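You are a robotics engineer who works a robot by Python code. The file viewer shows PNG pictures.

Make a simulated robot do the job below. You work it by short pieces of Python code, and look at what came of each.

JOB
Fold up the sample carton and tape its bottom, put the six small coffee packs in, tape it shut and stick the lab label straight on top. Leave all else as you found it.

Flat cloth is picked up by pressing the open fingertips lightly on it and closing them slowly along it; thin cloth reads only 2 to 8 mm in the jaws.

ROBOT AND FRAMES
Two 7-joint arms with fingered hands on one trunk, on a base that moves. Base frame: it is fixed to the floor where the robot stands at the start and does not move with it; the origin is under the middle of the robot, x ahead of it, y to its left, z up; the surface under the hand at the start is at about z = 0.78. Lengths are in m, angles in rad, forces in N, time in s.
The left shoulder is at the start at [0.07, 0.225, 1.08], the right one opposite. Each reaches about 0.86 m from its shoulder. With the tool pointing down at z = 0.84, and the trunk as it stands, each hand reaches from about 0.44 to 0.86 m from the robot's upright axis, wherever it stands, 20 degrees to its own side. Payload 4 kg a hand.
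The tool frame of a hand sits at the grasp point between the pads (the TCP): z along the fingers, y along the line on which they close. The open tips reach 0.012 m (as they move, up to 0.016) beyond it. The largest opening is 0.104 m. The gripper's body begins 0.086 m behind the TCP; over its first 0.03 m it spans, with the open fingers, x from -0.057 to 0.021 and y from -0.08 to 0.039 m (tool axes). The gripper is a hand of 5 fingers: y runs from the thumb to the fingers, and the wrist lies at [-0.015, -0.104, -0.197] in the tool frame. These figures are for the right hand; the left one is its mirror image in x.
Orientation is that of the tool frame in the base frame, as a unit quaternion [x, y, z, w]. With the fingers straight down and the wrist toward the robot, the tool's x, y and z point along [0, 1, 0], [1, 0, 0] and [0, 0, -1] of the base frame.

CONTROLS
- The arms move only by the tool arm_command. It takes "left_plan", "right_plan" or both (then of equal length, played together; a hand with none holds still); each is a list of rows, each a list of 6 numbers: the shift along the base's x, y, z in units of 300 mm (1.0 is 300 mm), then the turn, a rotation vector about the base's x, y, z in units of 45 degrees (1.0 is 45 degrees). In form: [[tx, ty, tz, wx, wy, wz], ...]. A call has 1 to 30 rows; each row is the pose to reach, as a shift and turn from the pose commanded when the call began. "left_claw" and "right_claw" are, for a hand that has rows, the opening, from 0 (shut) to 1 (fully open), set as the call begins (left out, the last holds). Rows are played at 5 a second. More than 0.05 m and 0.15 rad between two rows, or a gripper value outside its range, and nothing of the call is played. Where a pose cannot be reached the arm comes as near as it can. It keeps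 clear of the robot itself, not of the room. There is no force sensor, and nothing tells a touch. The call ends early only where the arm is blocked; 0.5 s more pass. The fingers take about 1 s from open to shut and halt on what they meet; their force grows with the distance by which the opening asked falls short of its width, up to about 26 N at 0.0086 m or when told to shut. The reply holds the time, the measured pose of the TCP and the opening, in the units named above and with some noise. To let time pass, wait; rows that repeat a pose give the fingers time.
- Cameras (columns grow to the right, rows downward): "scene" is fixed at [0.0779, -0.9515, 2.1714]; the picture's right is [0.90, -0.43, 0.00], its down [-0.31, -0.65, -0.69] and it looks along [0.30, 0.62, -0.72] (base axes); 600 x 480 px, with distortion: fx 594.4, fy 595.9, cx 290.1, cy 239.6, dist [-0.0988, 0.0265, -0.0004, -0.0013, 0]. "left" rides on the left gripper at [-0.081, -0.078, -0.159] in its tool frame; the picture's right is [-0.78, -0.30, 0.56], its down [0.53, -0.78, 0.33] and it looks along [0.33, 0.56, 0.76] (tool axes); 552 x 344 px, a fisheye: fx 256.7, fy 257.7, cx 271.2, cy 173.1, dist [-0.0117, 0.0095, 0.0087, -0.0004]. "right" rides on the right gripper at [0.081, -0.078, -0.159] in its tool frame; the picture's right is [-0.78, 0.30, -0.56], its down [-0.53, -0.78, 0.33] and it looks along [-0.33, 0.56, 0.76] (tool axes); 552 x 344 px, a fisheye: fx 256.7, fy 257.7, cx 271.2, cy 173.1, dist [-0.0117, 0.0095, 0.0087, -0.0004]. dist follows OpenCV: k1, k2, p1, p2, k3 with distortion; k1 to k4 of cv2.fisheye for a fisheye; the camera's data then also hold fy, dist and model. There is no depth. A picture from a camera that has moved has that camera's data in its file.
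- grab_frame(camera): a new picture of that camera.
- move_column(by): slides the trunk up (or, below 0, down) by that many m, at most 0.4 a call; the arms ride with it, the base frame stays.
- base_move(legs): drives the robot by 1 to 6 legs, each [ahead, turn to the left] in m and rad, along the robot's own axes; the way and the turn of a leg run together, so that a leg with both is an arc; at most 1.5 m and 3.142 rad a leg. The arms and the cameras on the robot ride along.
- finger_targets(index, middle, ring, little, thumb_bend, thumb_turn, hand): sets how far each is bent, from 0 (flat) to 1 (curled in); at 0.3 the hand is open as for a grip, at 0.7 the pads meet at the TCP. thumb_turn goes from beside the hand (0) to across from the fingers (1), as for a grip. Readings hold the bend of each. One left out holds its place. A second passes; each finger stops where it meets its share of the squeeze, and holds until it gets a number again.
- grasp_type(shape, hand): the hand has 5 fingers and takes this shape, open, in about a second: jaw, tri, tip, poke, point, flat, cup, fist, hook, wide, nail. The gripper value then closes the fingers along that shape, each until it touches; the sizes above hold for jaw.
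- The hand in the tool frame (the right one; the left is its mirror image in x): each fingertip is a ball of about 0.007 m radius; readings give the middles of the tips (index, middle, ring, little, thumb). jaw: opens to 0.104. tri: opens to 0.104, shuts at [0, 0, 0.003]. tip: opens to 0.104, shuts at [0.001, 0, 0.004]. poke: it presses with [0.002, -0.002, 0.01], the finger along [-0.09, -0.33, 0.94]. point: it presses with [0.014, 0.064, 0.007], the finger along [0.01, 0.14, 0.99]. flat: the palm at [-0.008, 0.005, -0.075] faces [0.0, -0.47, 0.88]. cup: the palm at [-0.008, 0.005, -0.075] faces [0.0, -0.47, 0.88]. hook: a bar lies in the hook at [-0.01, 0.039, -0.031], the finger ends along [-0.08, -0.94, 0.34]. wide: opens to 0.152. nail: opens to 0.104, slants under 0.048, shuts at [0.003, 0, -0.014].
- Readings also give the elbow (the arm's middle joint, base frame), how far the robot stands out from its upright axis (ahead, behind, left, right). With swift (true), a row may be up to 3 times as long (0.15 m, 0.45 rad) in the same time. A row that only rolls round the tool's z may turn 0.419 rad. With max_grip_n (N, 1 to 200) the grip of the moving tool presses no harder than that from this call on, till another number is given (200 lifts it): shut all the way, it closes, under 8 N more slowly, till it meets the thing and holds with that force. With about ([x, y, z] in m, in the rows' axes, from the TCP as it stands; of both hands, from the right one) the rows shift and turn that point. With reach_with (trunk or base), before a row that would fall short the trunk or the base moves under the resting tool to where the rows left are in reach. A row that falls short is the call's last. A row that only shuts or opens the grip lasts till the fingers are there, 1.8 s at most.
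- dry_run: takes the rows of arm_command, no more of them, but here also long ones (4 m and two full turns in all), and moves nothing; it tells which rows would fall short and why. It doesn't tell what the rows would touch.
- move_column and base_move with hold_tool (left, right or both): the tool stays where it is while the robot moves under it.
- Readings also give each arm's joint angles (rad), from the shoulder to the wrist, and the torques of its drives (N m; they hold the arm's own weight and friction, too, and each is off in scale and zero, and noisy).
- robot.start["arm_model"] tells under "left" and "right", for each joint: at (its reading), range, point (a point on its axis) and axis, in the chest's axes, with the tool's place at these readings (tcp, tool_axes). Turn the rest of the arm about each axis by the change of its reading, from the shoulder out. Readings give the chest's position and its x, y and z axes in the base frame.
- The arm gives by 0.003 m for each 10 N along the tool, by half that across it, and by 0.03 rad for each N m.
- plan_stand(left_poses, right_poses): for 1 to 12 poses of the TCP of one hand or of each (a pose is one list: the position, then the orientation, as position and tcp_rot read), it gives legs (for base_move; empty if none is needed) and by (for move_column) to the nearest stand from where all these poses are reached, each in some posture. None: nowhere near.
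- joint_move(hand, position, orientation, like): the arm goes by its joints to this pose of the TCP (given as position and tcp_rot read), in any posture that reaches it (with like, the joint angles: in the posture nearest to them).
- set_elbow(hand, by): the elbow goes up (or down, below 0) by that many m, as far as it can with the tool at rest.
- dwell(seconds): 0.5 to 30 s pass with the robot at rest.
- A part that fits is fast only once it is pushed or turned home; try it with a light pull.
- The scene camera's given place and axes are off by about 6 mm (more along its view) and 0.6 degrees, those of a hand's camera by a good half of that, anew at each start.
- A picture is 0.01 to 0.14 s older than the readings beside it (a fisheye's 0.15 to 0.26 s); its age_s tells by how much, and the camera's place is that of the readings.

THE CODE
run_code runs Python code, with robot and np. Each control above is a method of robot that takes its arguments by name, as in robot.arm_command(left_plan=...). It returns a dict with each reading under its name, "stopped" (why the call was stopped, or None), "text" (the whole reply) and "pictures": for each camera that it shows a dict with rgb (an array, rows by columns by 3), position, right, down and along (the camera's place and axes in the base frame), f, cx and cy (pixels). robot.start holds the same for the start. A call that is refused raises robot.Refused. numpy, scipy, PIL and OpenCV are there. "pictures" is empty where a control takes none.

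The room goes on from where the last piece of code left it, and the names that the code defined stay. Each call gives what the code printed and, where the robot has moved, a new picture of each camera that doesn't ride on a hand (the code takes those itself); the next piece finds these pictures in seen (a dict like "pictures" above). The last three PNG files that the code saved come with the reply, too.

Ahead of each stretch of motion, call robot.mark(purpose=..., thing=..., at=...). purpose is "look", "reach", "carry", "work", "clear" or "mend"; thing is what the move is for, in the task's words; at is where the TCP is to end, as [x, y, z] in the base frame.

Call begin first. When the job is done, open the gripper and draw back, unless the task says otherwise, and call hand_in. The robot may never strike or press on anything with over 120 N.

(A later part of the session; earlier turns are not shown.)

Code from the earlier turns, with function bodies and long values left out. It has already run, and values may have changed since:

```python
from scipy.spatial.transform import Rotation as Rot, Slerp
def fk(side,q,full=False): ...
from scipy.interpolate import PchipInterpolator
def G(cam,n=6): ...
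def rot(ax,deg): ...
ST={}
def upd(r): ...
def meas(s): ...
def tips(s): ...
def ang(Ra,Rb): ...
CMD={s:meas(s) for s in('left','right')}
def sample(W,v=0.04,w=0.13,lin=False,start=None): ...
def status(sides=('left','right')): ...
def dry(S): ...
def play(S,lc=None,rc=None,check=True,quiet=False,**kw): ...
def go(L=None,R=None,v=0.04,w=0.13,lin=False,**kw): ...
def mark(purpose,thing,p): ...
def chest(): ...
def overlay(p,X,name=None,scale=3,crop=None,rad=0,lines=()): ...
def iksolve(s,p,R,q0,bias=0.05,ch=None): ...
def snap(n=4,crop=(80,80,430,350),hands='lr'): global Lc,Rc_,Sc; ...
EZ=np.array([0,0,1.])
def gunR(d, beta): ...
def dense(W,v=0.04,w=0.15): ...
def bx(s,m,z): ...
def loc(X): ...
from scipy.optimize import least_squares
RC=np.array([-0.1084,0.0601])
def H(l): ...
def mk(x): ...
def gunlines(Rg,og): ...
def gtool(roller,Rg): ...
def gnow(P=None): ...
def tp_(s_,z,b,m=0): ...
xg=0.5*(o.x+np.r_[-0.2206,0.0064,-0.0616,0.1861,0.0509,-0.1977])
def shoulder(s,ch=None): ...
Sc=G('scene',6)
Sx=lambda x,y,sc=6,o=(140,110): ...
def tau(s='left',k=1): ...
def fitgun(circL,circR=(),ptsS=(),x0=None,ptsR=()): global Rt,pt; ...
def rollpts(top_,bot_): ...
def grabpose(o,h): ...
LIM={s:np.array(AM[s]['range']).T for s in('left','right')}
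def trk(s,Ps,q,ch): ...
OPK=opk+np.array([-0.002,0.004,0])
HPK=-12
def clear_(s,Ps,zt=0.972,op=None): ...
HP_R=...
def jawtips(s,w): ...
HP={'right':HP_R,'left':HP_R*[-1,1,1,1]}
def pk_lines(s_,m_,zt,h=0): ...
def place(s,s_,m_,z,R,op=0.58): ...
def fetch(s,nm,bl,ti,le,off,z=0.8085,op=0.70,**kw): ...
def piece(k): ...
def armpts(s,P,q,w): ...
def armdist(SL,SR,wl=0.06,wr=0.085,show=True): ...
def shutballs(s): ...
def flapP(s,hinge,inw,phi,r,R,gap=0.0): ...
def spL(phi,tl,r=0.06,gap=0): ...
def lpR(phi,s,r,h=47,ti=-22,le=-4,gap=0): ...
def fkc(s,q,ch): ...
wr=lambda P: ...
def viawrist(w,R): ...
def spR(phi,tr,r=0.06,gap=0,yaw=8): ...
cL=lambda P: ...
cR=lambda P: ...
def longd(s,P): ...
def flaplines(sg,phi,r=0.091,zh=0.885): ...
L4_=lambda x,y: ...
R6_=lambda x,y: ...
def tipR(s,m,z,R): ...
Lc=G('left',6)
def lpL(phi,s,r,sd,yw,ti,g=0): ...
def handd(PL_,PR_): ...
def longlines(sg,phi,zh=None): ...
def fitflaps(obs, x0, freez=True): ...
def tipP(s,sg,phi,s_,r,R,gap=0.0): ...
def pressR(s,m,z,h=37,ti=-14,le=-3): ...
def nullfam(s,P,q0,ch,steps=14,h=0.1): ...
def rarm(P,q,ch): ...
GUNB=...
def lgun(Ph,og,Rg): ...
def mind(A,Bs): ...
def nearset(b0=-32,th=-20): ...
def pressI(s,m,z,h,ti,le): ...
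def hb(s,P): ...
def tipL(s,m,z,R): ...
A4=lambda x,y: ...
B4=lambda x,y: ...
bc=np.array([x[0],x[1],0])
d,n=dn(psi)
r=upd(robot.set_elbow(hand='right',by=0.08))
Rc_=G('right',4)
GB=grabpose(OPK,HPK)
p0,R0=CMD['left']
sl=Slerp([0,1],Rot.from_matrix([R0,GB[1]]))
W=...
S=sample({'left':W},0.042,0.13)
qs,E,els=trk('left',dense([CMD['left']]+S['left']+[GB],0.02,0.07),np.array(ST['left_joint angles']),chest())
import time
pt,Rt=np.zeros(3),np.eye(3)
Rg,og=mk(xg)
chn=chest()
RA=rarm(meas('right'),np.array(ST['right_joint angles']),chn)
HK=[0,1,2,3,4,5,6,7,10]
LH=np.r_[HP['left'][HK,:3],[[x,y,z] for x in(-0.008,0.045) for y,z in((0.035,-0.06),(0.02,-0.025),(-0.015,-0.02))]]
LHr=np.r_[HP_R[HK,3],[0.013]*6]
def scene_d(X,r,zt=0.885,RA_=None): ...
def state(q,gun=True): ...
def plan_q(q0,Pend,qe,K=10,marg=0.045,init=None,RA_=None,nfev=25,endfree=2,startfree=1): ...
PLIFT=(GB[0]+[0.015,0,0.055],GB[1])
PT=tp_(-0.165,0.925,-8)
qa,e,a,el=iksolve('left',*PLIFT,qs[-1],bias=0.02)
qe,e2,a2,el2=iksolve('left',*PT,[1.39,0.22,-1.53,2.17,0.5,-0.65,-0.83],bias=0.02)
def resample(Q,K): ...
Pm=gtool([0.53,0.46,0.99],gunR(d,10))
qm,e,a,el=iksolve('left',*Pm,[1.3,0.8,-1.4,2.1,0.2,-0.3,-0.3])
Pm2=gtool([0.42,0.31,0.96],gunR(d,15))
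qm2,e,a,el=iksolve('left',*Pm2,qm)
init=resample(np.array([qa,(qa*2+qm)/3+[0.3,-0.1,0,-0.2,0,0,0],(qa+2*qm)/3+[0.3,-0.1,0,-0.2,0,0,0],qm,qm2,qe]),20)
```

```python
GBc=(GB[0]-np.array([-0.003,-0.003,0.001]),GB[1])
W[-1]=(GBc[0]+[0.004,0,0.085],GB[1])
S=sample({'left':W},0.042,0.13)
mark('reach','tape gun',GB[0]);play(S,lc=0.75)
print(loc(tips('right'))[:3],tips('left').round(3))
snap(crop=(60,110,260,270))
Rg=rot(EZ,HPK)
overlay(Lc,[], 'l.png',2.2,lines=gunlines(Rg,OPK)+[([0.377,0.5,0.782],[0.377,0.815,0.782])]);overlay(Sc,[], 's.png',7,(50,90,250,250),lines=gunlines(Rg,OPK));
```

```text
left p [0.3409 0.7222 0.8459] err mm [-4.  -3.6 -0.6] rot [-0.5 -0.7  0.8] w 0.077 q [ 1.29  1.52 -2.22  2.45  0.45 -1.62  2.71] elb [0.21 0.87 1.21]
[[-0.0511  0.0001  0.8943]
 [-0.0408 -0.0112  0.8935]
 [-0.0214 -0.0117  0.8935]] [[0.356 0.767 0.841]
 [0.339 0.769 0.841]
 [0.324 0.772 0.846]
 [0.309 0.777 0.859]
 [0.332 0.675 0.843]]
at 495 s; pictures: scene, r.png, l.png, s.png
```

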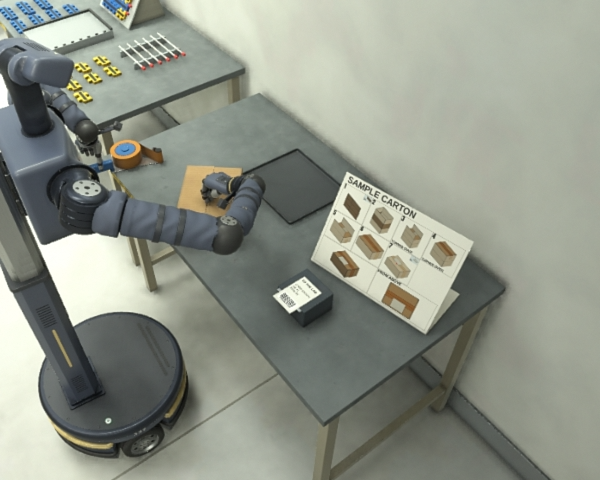

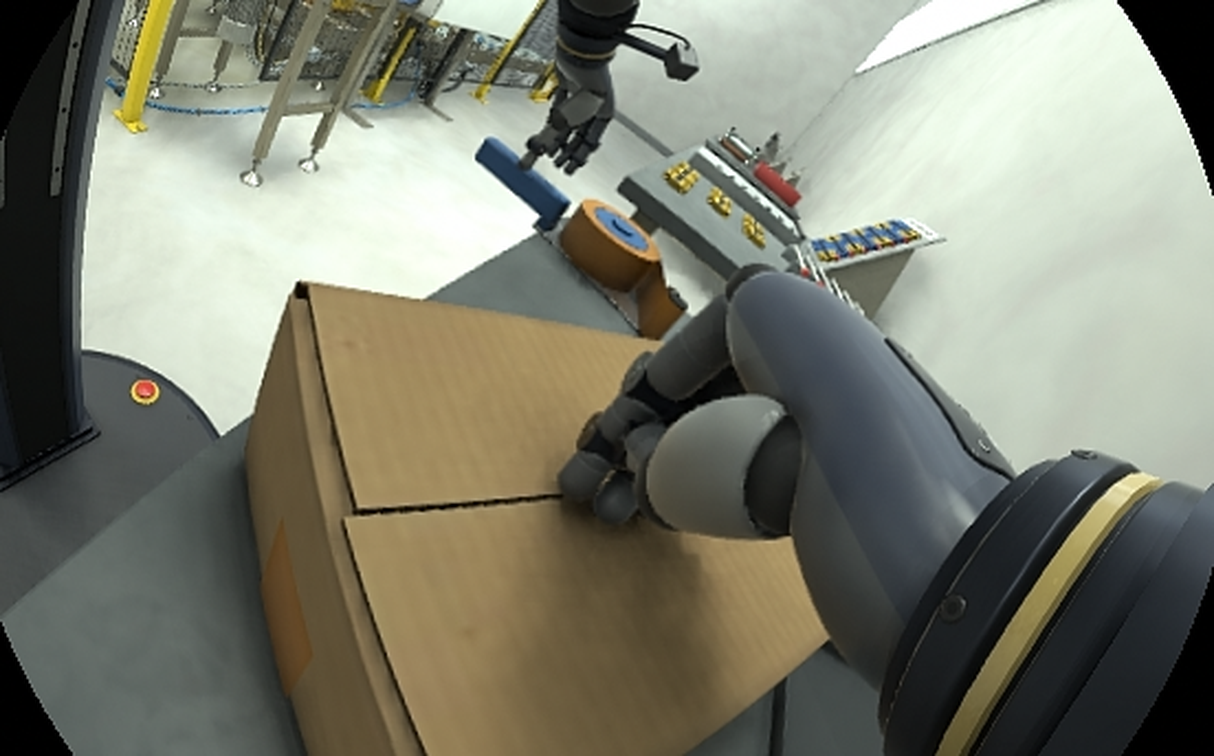

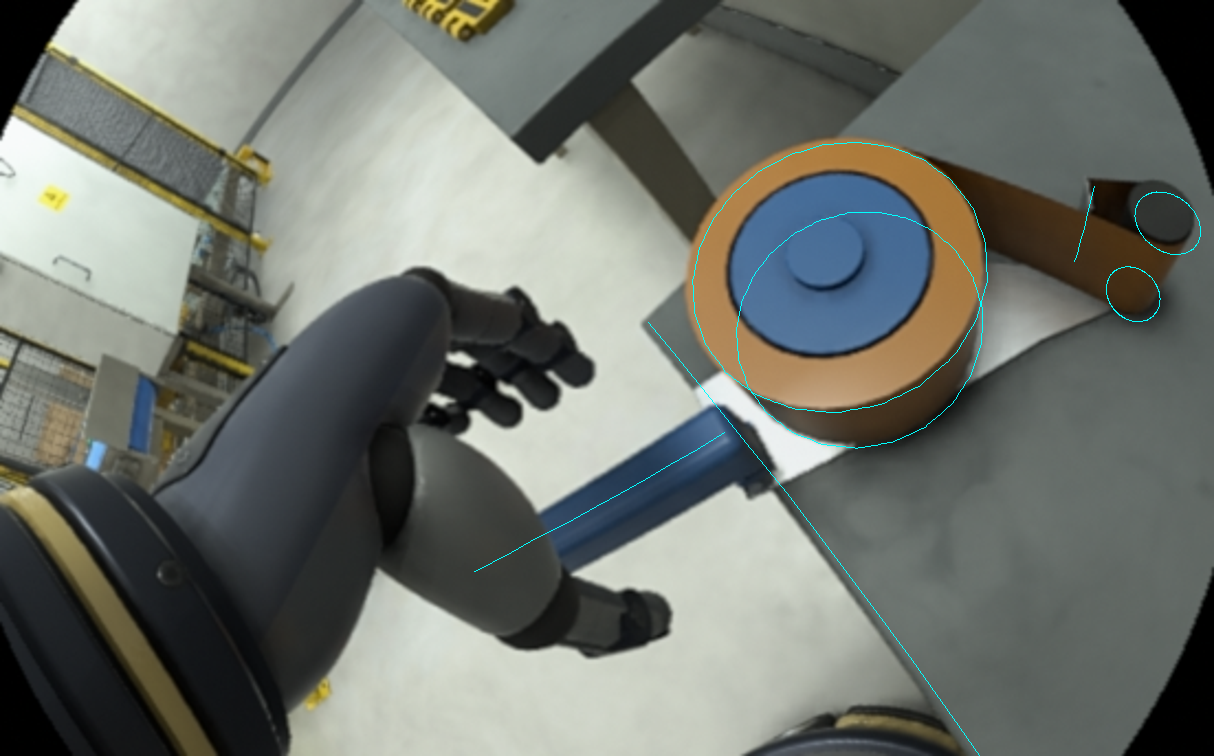

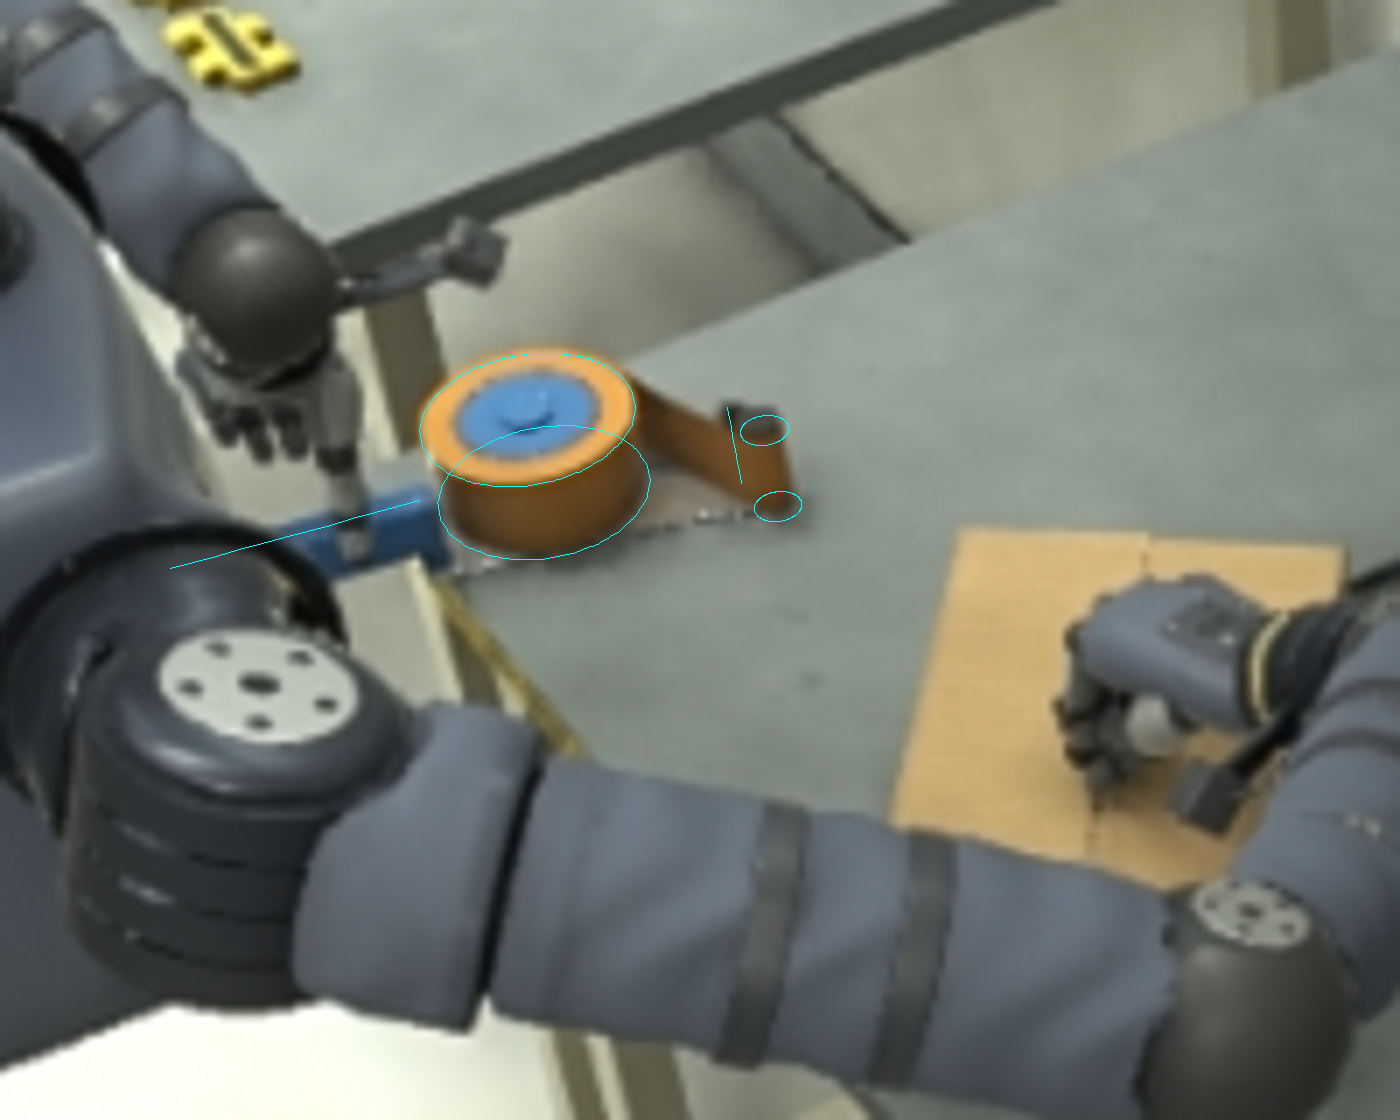

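```python
Pg_=(GBc[0]+np.array([-0.003,0.0008,0]),GB[1])
go(L=[(Pg_[0]+0.03*EZ,GB[1]),Pg_],v=[0.022,0.012])
print(tips('left').round(3))
upd(robot.finger_targets(index=1.0,middle=1.0,ring=1.0,little=1.0,hand='left'));print(ST['left_bend'])
upd(robot.dwell(seconds=0.8));print(ST['left_bend'])
upd(robot.finger_targets(thumb_bend=1.0,hand='left'));print(ST['left_bend'])
upd(robot.dwell(seconds=0.6));print(ST['left_bend'],ST['left_fingertips']);status()
snap(crop=(60,110,260,270))
overlay(Lc,[], 'l.png',2.2,lines=gunlines(*gnow()[::-1]));
```

```text
left p [0.3344 0.7236 0.7628] err mm [-3.6 -3.   1.3] rot [-0.5 -0.7  0.8] w 0.077 q [ 0.93  1.33 -2.08  2.23  0.35 -1.51  2.88] elb [0.25 0.85 1.17]
[[0.35  0.768 0.758]
 [0.332 0.771 0.758]
 [0.317 0.773 0.763]
 [0.302 0.779 0.776]
 [0.325 0.677 0.76 ]]
[0.75, 0.75, 0.74, 0.71, 0.44, 0.99]
[0.84, 0.86, 0.85, 0.79, 0.38, 1.0]
[0.91, 0.93, 0.92, 0.79, 0.42, 1.0]
[0.91, 0.93, 0.92, 0.79, 0.42, 1.0] [[-0.0034, -0.0172, -0.0387], [0.0105, -0.0194, -0.0456], [0.0237, -0.0191, -0.0458], [0.0329, -0.0168, -0.0212], [-0.0028, -0.0346, 0.0041]]
left p [0.3345 0.7239 0.763 ] err mm [-3.4 -2.6  1.5] rot [-0.3 -0.5  0.7] w 0.0317 q [ 0.93  1.33 -2.08  2.23  0.35 -1.51  2.87] elb [0.25 0.85 1.17]
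right p [0.5159 0.2735 0.8941] err mm [-6.5  4.   9.7] rot [ 0.4 -0.9  0.1] w 0.0 q [ 1.22  0.56 -1.66  1.4   2.48 -0.99 -1.55] elb [ 0.37 -0.09  1.13]
at 501 s; pictures: scene, r.png, s.png, l.png
```

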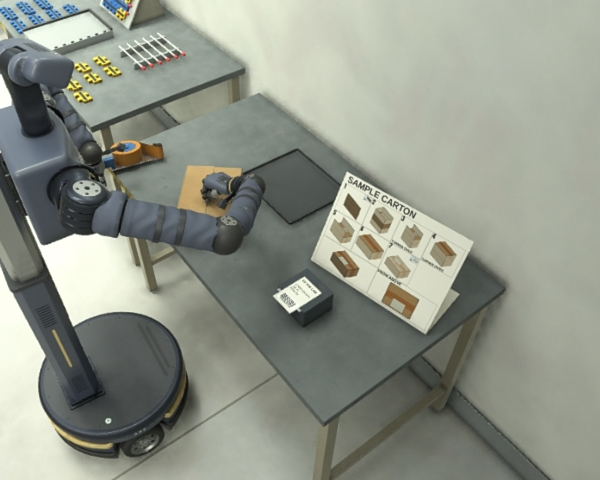

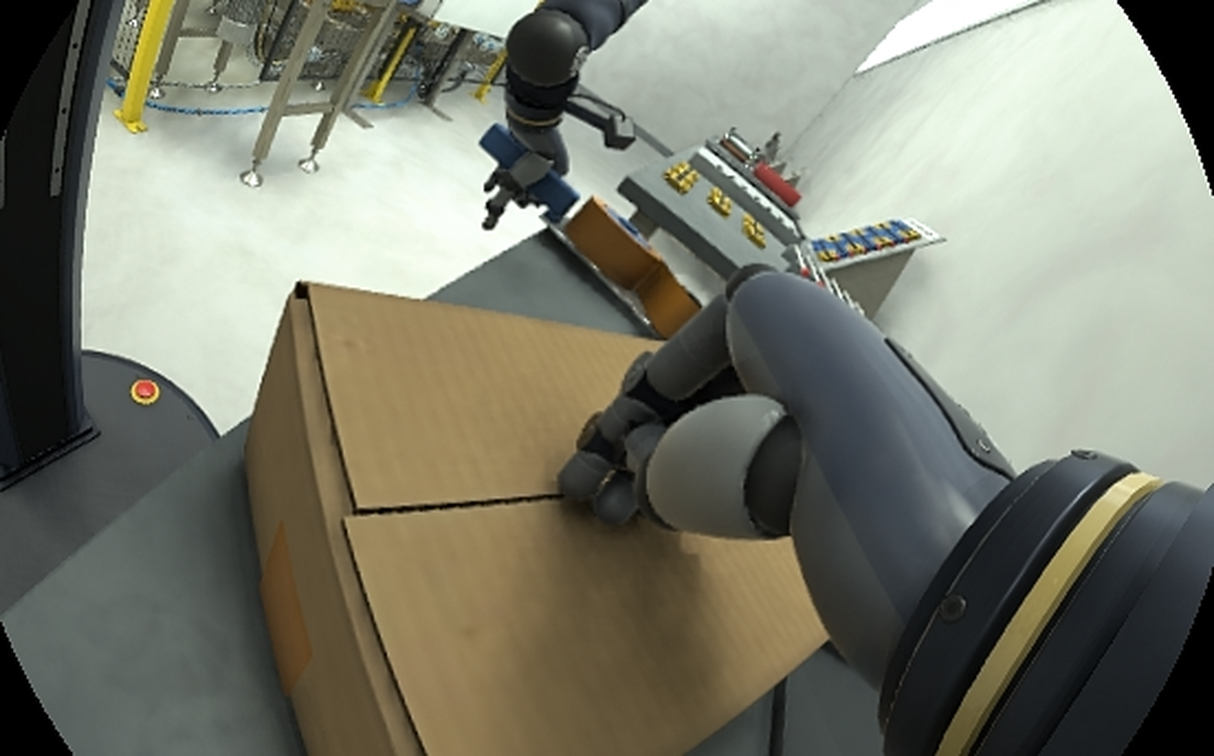

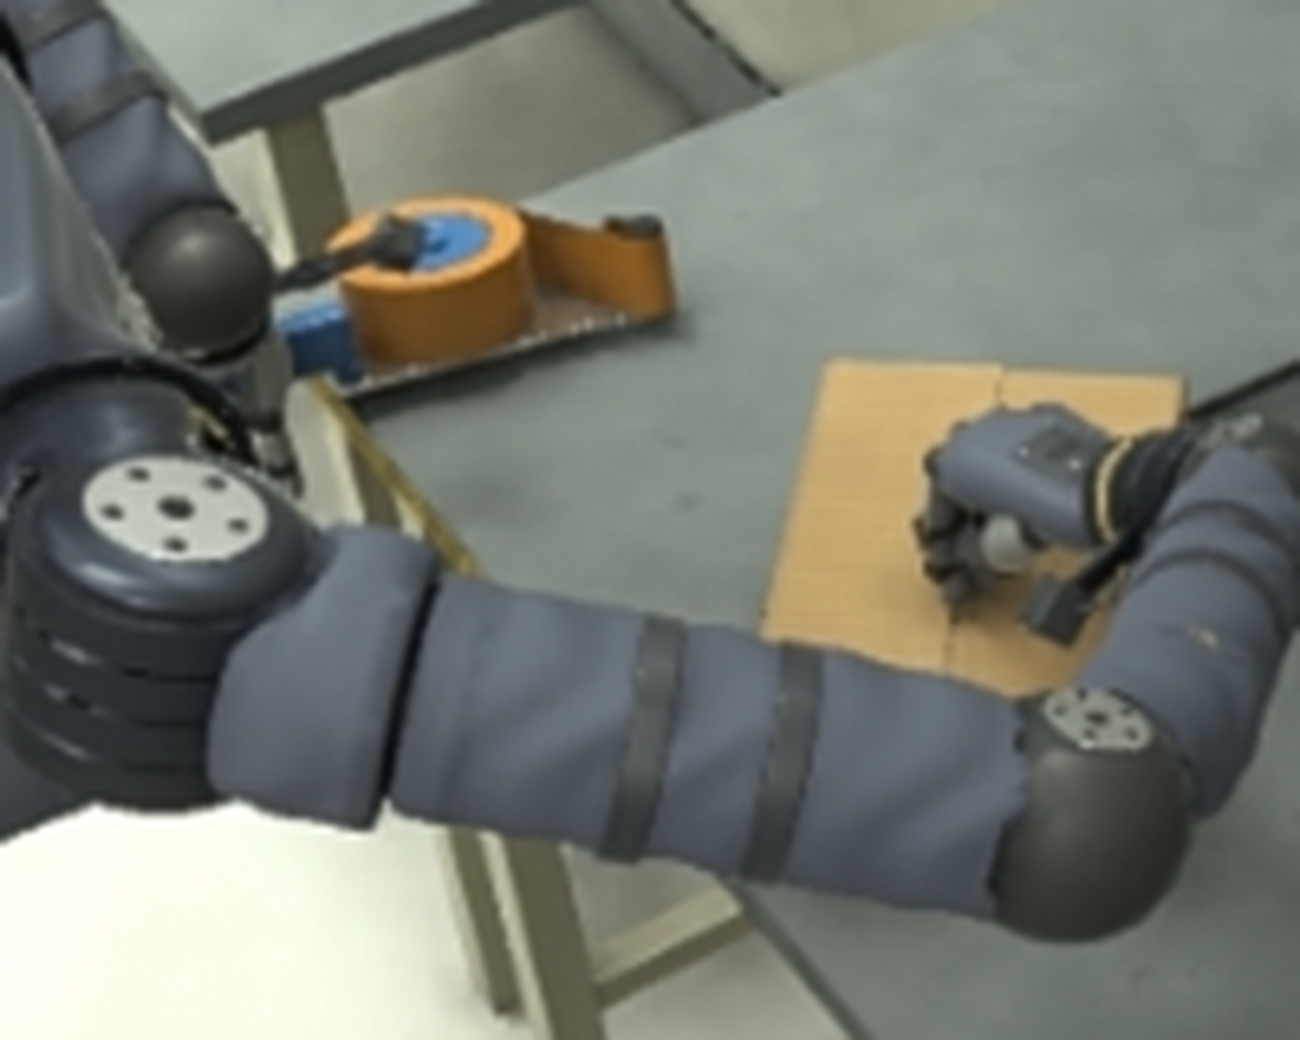

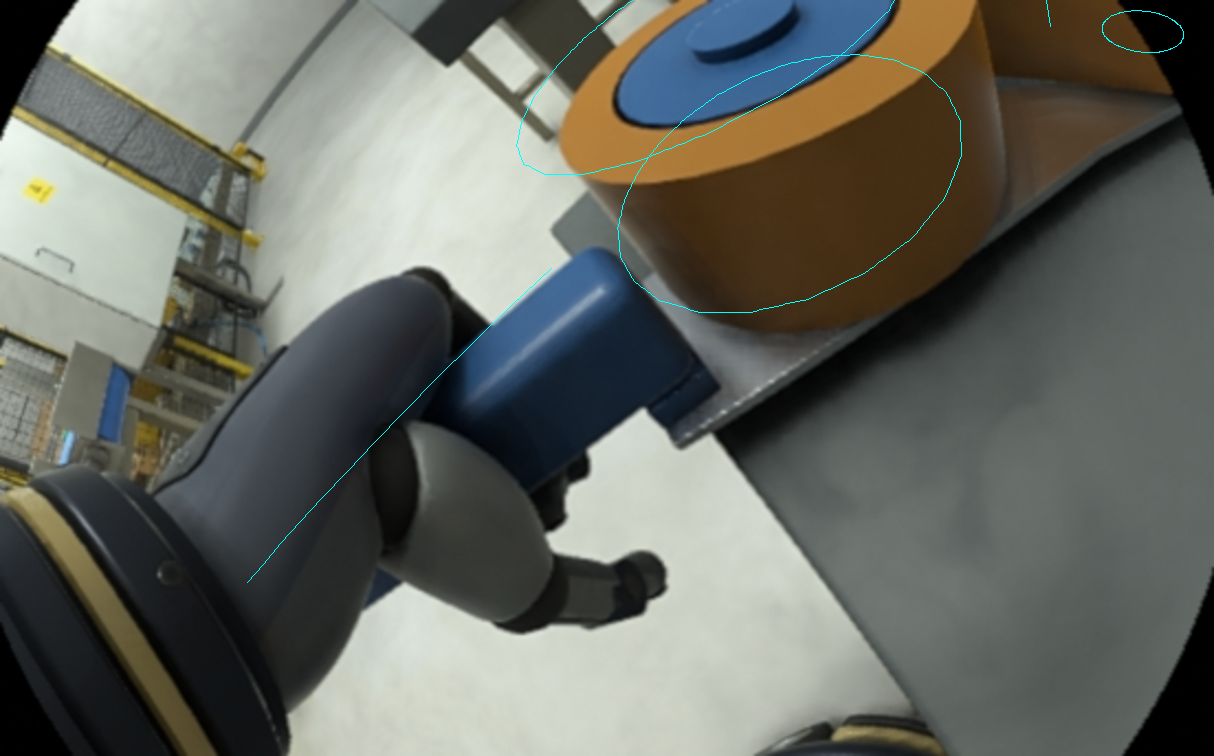

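```python
pL,RLc=CMD['left'];tq=tau()
mark('carry','tape gun',PT[0])
go(L=[(pL+[0.002,0,0.025],RLc),(pL+[0.02,-0.002,0.062],RLc)],v=[0.01,0.02])
print(ST['left_bend'],ST['left_fingertips'])
snap(n=6,crop=(60,100,220,230))
overlay(Lc,[], 'l.png',2.2,lines=gunlines(*gnow()[::-1]));overlay(Rc_,[], 'r.png',7,(190,10,370,160),lines=gunlines(*gnow()[::-1]));overlay(Sc,[], 's.png',12,(80,100,190,190),lines=gunlines(*gnow()[::-1]));
```

```text
left p [0.3527 0.7204 0.8249] err mm [-5.3 -4.1  1.4] rot [-0.6 -0.2  1. ] w 0.0339 q [ 1.03  1.46 -1.97  2.38  0.46 -1.6   2.71] elb [0.23 0.86 1.2 ]
[0.91, 0.93, 0.92, 0.79, 0.42, 1.0] [[-0.0032, -0.0152, -0.0405], [0.0106, -0.0184, -0.044], [0.0238, -0.0193, -0.0479], [0.0329, -0.0168, -0.0212], [-0.0039, -0.0341, 0.0033]]
at 503 s; pictures: scene, l.png, r.png, s.png
```

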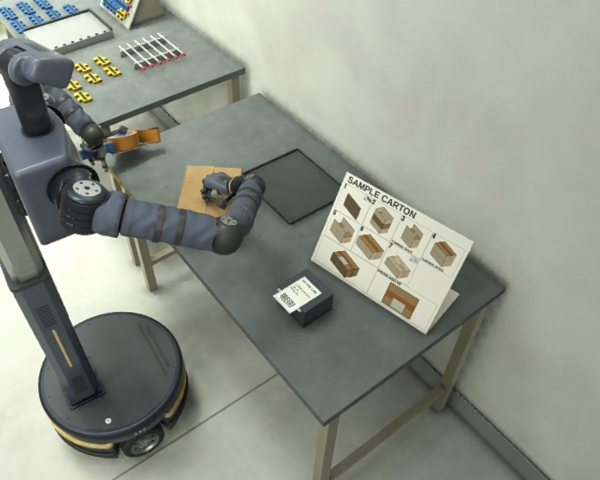

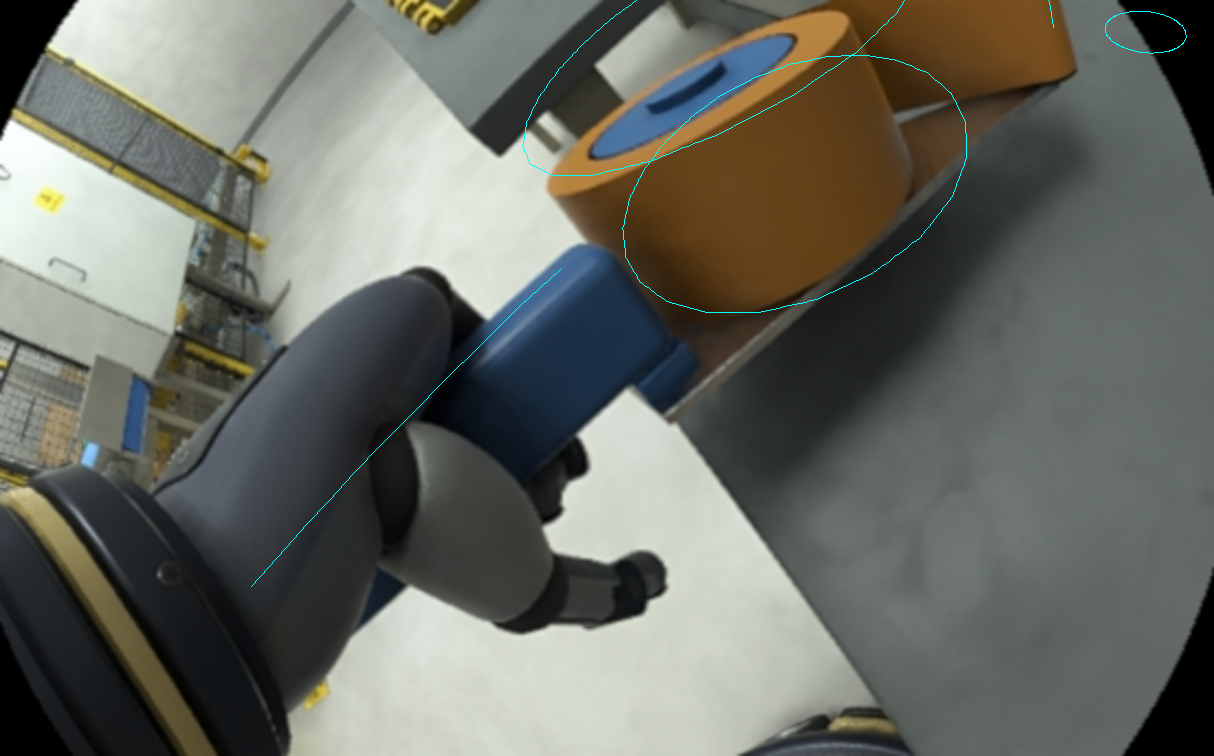

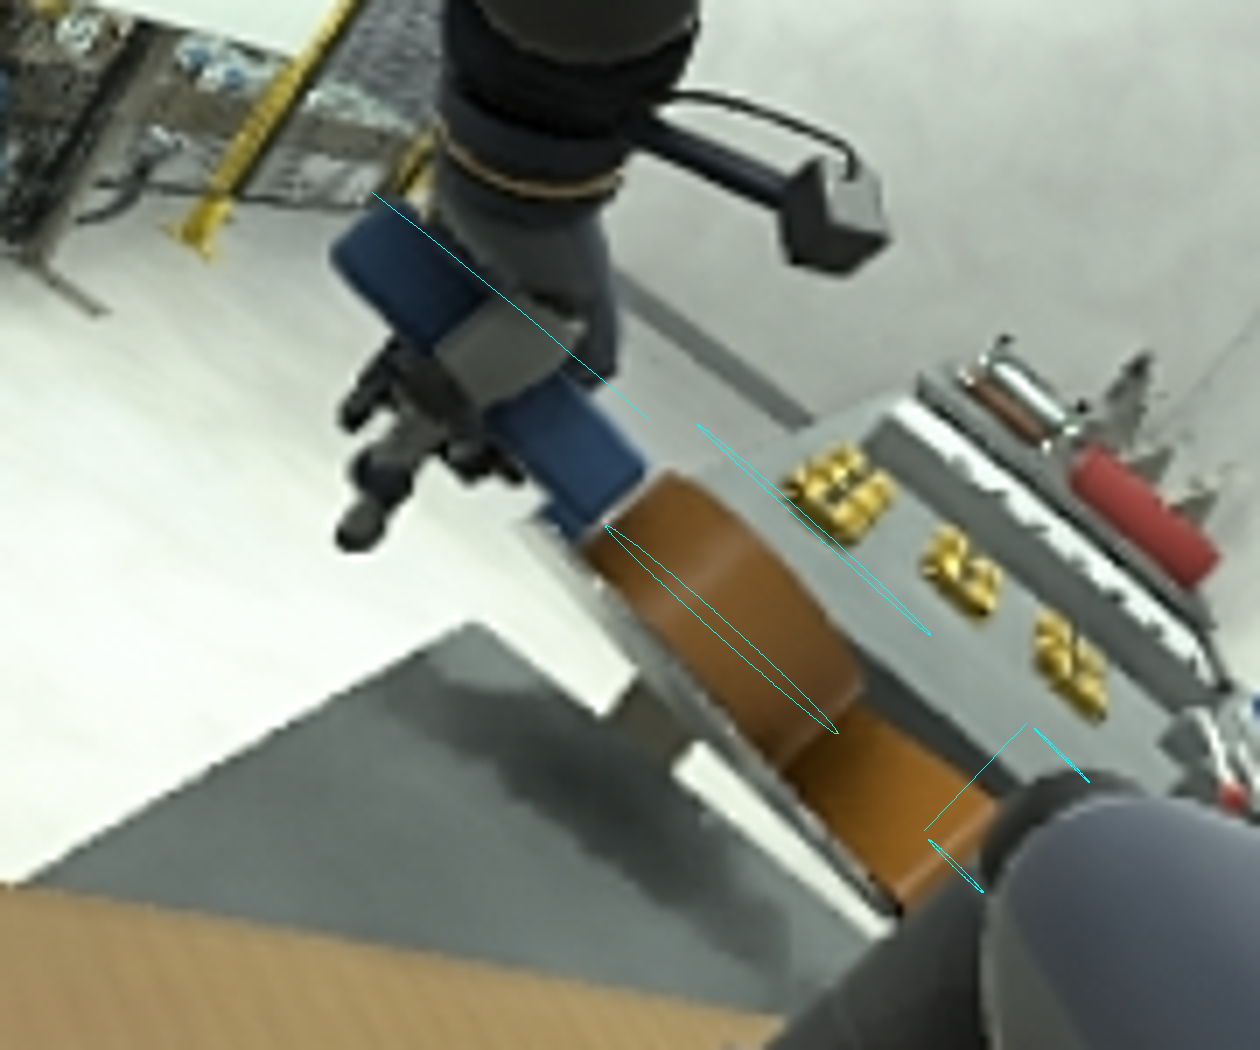

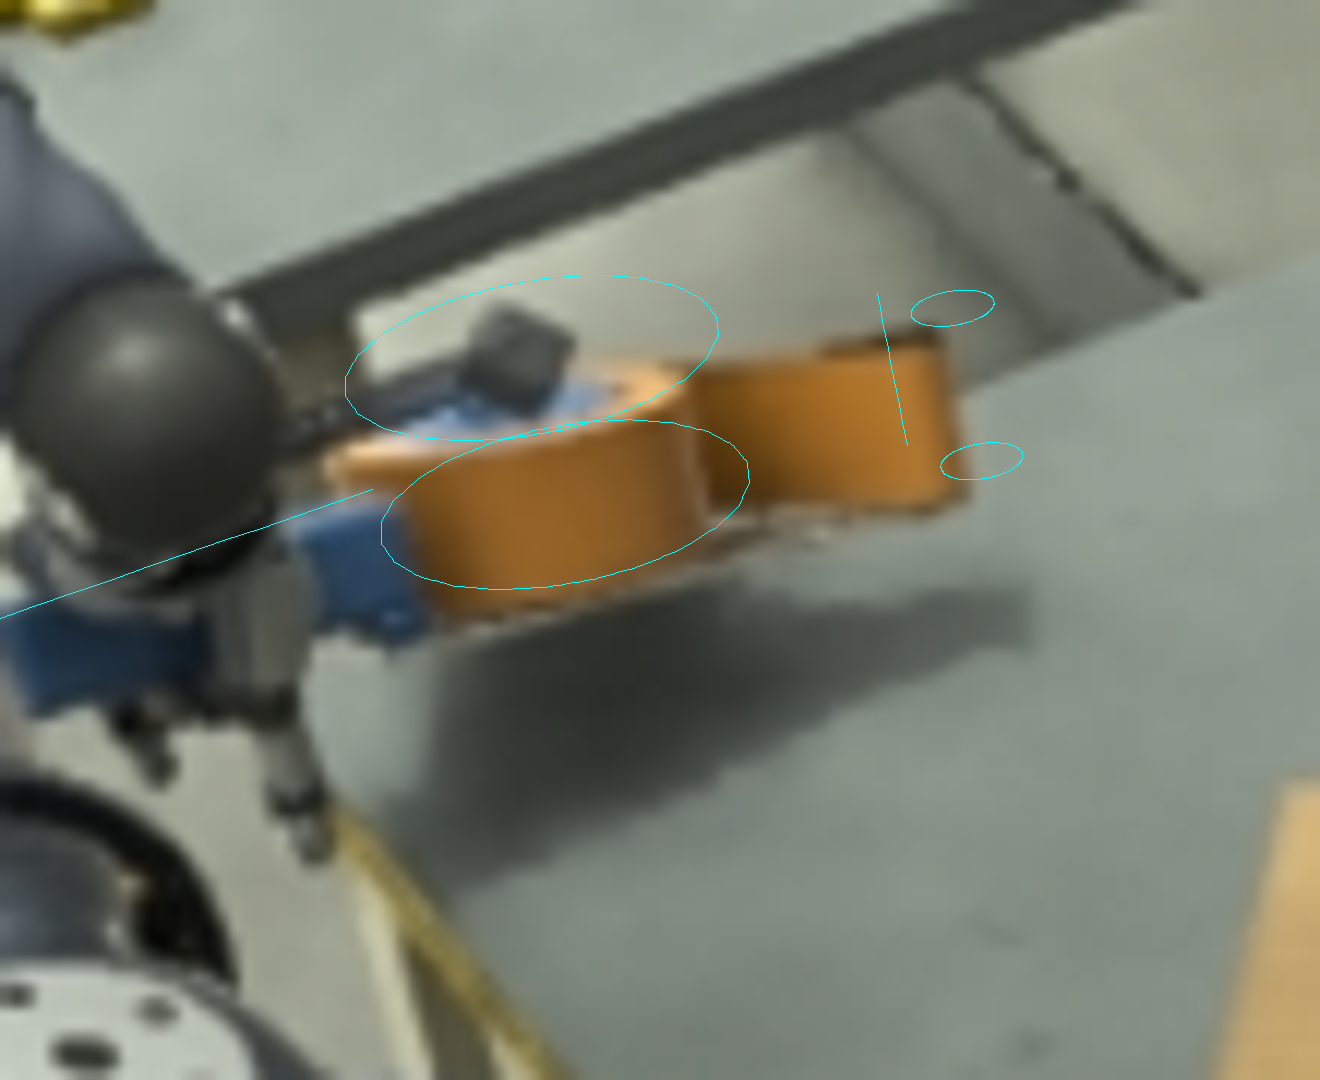

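```python
S12=lambda x,y:Sx(x,y,12,(80,100));R7=lambda x,y:Sx(x,y,7,(190,10))
topL=[(548,186),(562,195),(600,190),(680,155),(760,104),(830,53),(850,23),(830,11),(770,22),(700,58),(620,110),(570,155)]
botL=[(720,312),(790,298),(850,258),(903,203)]
x0=xg.copy();x0[3]=np.radians(28);x0[4]=np.radians(8);x0[2]=-0.04
oo=fitgun(rollpts(topL,botL),[((RC,0.055,0.026),[R7(668,472),R7(740,505),R7(800,580),R7(862,680)])],[((0,0,0.026),S12(905,345),1),((0,0,-0.024),S12(932,500),1)],x0)
Rg,og=mk(oo.x);print(og,Rg.round(2),'handle in tool',(Rt.T@(og+Rg@[-0.19,0.031,0]-pt)).round(3),(Rt.T@(og+Rg@[-0.26,0.031,0]-pt)).round(3))
Rg_,og_=mk(xg);print('first grip: handle in tool',(Rt.T@(og_+Rg_@[-0.19,0.031,0]-pt)).round(3),(Rt.T@(og_+Rg_@[-0.26,0.031,0]-pt)).round(3))
overlay(Lc,[], 'l.png',2.2,lines=gunlines(Rg,og));overlay(Rc_,[], 'r.png',7,(190,10,370,160),lines=gunlines(Rg,og));overlay(Sc,[], 's.png',12,(80,100,190,190),lines=gunlines(Rg,og));
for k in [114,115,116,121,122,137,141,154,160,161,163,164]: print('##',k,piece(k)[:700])
```

```text
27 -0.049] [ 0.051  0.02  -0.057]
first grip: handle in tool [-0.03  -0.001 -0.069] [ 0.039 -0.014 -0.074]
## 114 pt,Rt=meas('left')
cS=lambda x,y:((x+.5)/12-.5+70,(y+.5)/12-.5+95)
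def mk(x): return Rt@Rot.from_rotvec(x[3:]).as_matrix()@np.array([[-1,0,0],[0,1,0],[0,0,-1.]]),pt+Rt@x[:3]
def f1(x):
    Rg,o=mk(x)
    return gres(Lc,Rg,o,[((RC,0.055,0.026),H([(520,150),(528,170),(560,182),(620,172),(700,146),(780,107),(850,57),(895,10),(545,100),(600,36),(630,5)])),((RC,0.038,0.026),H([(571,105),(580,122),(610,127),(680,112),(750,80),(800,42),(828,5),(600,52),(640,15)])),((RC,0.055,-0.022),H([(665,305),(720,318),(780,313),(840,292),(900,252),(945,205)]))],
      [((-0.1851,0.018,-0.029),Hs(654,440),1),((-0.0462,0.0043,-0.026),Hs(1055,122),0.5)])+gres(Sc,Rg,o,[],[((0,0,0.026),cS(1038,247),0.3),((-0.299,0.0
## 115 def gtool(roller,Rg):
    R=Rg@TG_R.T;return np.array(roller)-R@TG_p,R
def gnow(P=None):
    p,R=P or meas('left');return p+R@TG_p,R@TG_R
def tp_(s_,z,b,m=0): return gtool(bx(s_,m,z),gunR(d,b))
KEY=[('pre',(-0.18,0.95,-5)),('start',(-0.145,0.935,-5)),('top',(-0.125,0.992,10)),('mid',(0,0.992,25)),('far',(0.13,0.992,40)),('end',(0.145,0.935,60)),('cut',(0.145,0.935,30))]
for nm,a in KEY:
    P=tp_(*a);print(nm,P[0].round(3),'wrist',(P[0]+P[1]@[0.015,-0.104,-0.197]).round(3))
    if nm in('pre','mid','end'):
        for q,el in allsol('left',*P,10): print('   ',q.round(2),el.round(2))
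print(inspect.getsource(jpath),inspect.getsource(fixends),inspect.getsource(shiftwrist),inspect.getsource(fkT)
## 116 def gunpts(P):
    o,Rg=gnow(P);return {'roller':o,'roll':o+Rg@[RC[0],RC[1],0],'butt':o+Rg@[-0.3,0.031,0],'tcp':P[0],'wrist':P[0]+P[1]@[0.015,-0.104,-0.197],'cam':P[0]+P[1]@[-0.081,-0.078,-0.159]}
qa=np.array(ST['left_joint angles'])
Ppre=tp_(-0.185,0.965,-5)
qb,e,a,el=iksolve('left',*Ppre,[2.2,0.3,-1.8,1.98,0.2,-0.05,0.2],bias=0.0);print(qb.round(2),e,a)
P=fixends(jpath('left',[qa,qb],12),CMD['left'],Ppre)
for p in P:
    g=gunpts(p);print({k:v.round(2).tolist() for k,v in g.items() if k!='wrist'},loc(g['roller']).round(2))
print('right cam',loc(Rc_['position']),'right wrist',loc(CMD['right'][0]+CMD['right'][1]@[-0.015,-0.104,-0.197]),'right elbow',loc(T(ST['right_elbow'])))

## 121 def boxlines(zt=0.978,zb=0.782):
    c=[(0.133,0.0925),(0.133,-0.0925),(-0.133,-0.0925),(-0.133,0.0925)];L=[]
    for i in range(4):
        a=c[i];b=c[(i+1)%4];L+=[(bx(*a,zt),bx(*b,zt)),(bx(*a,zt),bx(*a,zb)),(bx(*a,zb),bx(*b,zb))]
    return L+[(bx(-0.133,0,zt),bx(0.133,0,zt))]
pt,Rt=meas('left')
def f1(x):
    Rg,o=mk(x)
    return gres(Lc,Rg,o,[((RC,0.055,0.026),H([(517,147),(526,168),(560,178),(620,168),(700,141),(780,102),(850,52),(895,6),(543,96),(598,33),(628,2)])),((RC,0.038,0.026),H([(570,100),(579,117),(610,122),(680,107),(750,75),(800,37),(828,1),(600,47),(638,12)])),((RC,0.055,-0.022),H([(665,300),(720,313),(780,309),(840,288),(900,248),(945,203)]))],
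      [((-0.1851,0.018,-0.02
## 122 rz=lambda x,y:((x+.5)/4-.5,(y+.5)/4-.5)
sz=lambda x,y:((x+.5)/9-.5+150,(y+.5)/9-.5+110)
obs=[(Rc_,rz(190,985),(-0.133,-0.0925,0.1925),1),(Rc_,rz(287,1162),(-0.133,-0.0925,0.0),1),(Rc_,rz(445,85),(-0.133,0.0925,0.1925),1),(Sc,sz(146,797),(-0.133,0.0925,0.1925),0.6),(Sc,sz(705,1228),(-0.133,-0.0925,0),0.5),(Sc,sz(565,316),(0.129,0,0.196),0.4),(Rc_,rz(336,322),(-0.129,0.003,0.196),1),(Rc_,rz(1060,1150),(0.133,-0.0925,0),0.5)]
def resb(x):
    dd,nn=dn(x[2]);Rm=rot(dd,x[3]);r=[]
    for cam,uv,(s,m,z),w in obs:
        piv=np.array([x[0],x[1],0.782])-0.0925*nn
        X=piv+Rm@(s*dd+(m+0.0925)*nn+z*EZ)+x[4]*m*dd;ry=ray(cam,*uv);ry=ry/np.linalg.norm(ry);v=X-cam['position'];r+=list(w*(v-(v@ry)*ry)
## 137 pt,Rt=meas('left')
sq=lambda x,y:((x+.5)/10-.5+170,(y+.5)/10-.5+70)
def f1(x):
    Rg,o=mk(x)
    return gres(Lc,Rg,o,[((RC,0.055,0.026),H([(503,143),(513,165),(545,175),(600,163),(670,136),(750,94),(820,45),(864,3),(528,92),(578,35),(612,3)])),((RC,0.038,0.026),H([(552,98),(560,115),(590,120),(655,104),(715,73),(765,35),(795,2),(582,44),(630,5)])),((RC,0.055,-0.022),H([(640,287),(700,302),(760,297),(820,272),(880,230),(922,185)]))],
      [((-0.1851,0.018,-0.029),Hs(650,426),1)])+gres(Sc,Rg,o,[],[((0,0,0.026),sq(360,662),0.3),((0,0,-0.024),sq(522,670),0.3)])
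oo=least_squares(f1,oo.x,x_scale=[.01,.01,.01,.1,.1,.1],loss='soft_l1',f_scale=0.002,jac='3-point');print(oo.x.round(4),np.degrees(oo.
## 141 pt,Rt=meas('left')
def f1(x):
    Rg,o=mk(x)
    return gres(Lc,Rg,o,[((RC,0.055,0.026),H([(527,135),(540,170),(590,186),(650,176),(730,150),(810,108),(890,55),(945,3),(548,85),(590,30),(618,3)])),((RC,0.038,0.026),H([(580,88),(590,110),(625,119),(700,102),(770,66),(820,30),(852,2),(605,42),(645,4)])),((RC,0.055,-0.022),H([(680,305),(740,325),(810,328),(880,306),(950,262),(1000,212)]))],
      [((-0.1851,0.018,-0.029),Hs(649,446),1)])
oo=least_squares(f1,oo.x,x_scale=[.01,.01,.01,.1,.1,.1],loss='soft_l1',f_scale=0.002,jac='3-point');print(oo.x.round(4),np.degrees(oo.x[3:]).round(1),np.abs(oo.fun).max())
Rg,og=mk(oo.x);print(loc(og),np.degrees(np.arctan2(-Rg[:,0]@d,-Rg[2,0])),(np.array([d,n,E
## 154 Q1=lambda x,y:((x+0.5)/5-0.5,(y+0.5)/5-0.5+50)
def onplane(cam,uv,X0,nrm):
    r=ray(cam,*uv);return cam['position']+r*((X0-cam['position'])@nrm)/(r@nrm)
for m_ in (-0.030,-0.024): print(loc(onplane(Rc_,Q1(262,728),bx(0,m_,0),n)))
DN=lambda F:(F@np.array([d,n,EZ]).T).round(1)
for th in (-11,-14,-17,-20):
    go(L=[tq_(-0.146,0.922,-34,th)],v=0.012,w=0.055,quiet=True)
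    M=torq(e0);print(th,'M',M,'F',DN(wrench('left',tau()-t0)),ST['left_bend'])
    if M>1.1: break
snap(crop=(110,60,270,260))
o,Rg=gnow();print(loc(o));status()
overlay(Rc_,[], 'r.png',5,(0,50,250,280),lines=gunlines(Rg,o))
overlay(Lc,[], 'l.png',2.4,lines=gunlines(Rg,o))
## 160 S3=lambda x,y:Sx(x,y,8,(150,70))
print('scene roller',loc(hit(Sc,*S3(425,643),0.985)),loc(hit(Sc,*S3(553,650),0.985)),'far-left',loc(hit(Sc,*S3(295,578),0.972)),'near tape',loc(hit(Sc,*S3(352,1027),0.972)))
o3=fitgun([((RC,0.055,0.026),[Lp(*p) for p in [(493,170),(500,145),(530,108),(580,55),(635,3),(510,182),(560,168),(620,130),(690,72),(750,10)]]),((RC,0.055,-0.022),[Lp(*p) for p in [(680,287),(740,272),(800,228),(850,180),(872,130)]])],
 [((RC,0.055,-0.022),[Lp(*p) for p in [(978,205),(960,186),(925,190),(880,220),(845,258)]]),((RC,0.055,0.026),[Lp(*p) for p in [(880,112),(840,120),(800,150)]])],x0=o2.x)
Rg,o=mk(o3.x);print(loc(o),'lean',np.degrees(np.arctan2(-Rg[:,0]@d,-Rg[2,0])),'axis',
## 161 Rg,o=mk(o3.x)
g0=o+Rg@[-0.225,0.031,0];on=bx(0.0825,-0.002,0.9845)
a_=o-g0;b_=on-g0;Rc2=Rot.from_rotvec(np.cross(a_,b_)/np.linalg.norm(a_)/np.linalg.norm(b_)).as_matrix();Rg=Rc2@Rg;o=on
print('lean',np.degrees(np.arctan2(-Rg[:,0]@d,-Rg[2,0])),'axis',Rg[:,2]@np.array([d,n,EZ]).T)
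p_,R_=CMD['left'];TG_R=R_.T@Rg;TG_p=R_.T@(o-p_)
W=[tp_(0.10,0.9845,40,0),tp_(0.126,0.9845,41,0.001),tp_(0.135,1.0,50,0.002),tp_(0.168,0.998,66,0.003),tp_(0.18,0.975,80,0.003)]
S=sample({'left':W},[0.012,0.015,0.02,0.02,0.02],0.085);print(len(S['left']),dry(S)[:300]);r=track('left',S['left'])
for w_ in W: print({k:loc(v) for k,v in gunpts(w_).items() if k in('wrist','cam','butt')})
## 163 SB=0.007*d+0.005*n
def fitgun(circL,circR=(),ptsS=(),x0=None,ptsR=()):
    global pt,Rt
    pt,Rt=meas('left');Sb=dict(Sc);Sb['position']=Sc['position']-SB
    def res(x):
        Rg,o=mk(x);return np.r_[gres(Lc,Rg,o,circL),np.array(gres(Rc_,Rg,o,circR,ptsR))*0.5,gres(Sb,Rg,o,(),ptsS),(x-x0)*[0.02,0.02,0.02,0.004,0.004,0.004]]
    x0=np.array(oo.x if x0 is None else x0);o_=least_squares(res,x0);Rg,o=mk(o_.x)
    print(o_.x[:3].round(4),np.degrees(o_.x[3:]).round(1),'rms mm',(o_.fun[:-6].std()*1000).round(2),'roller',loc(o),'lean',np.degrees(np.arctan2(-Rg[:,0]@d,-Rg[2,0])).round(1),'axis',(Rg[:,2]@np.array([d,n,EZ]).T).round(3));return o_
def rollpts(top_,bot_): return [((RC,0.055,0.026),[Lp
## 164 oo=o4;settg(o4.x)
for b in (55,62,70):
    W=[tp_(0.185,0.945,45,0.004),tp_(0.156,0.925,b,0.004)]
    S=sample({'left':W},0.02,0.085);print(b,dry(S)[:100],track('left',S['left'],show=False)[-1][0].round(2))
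at 503 s; pictures: l.png, r.png, s.png
```

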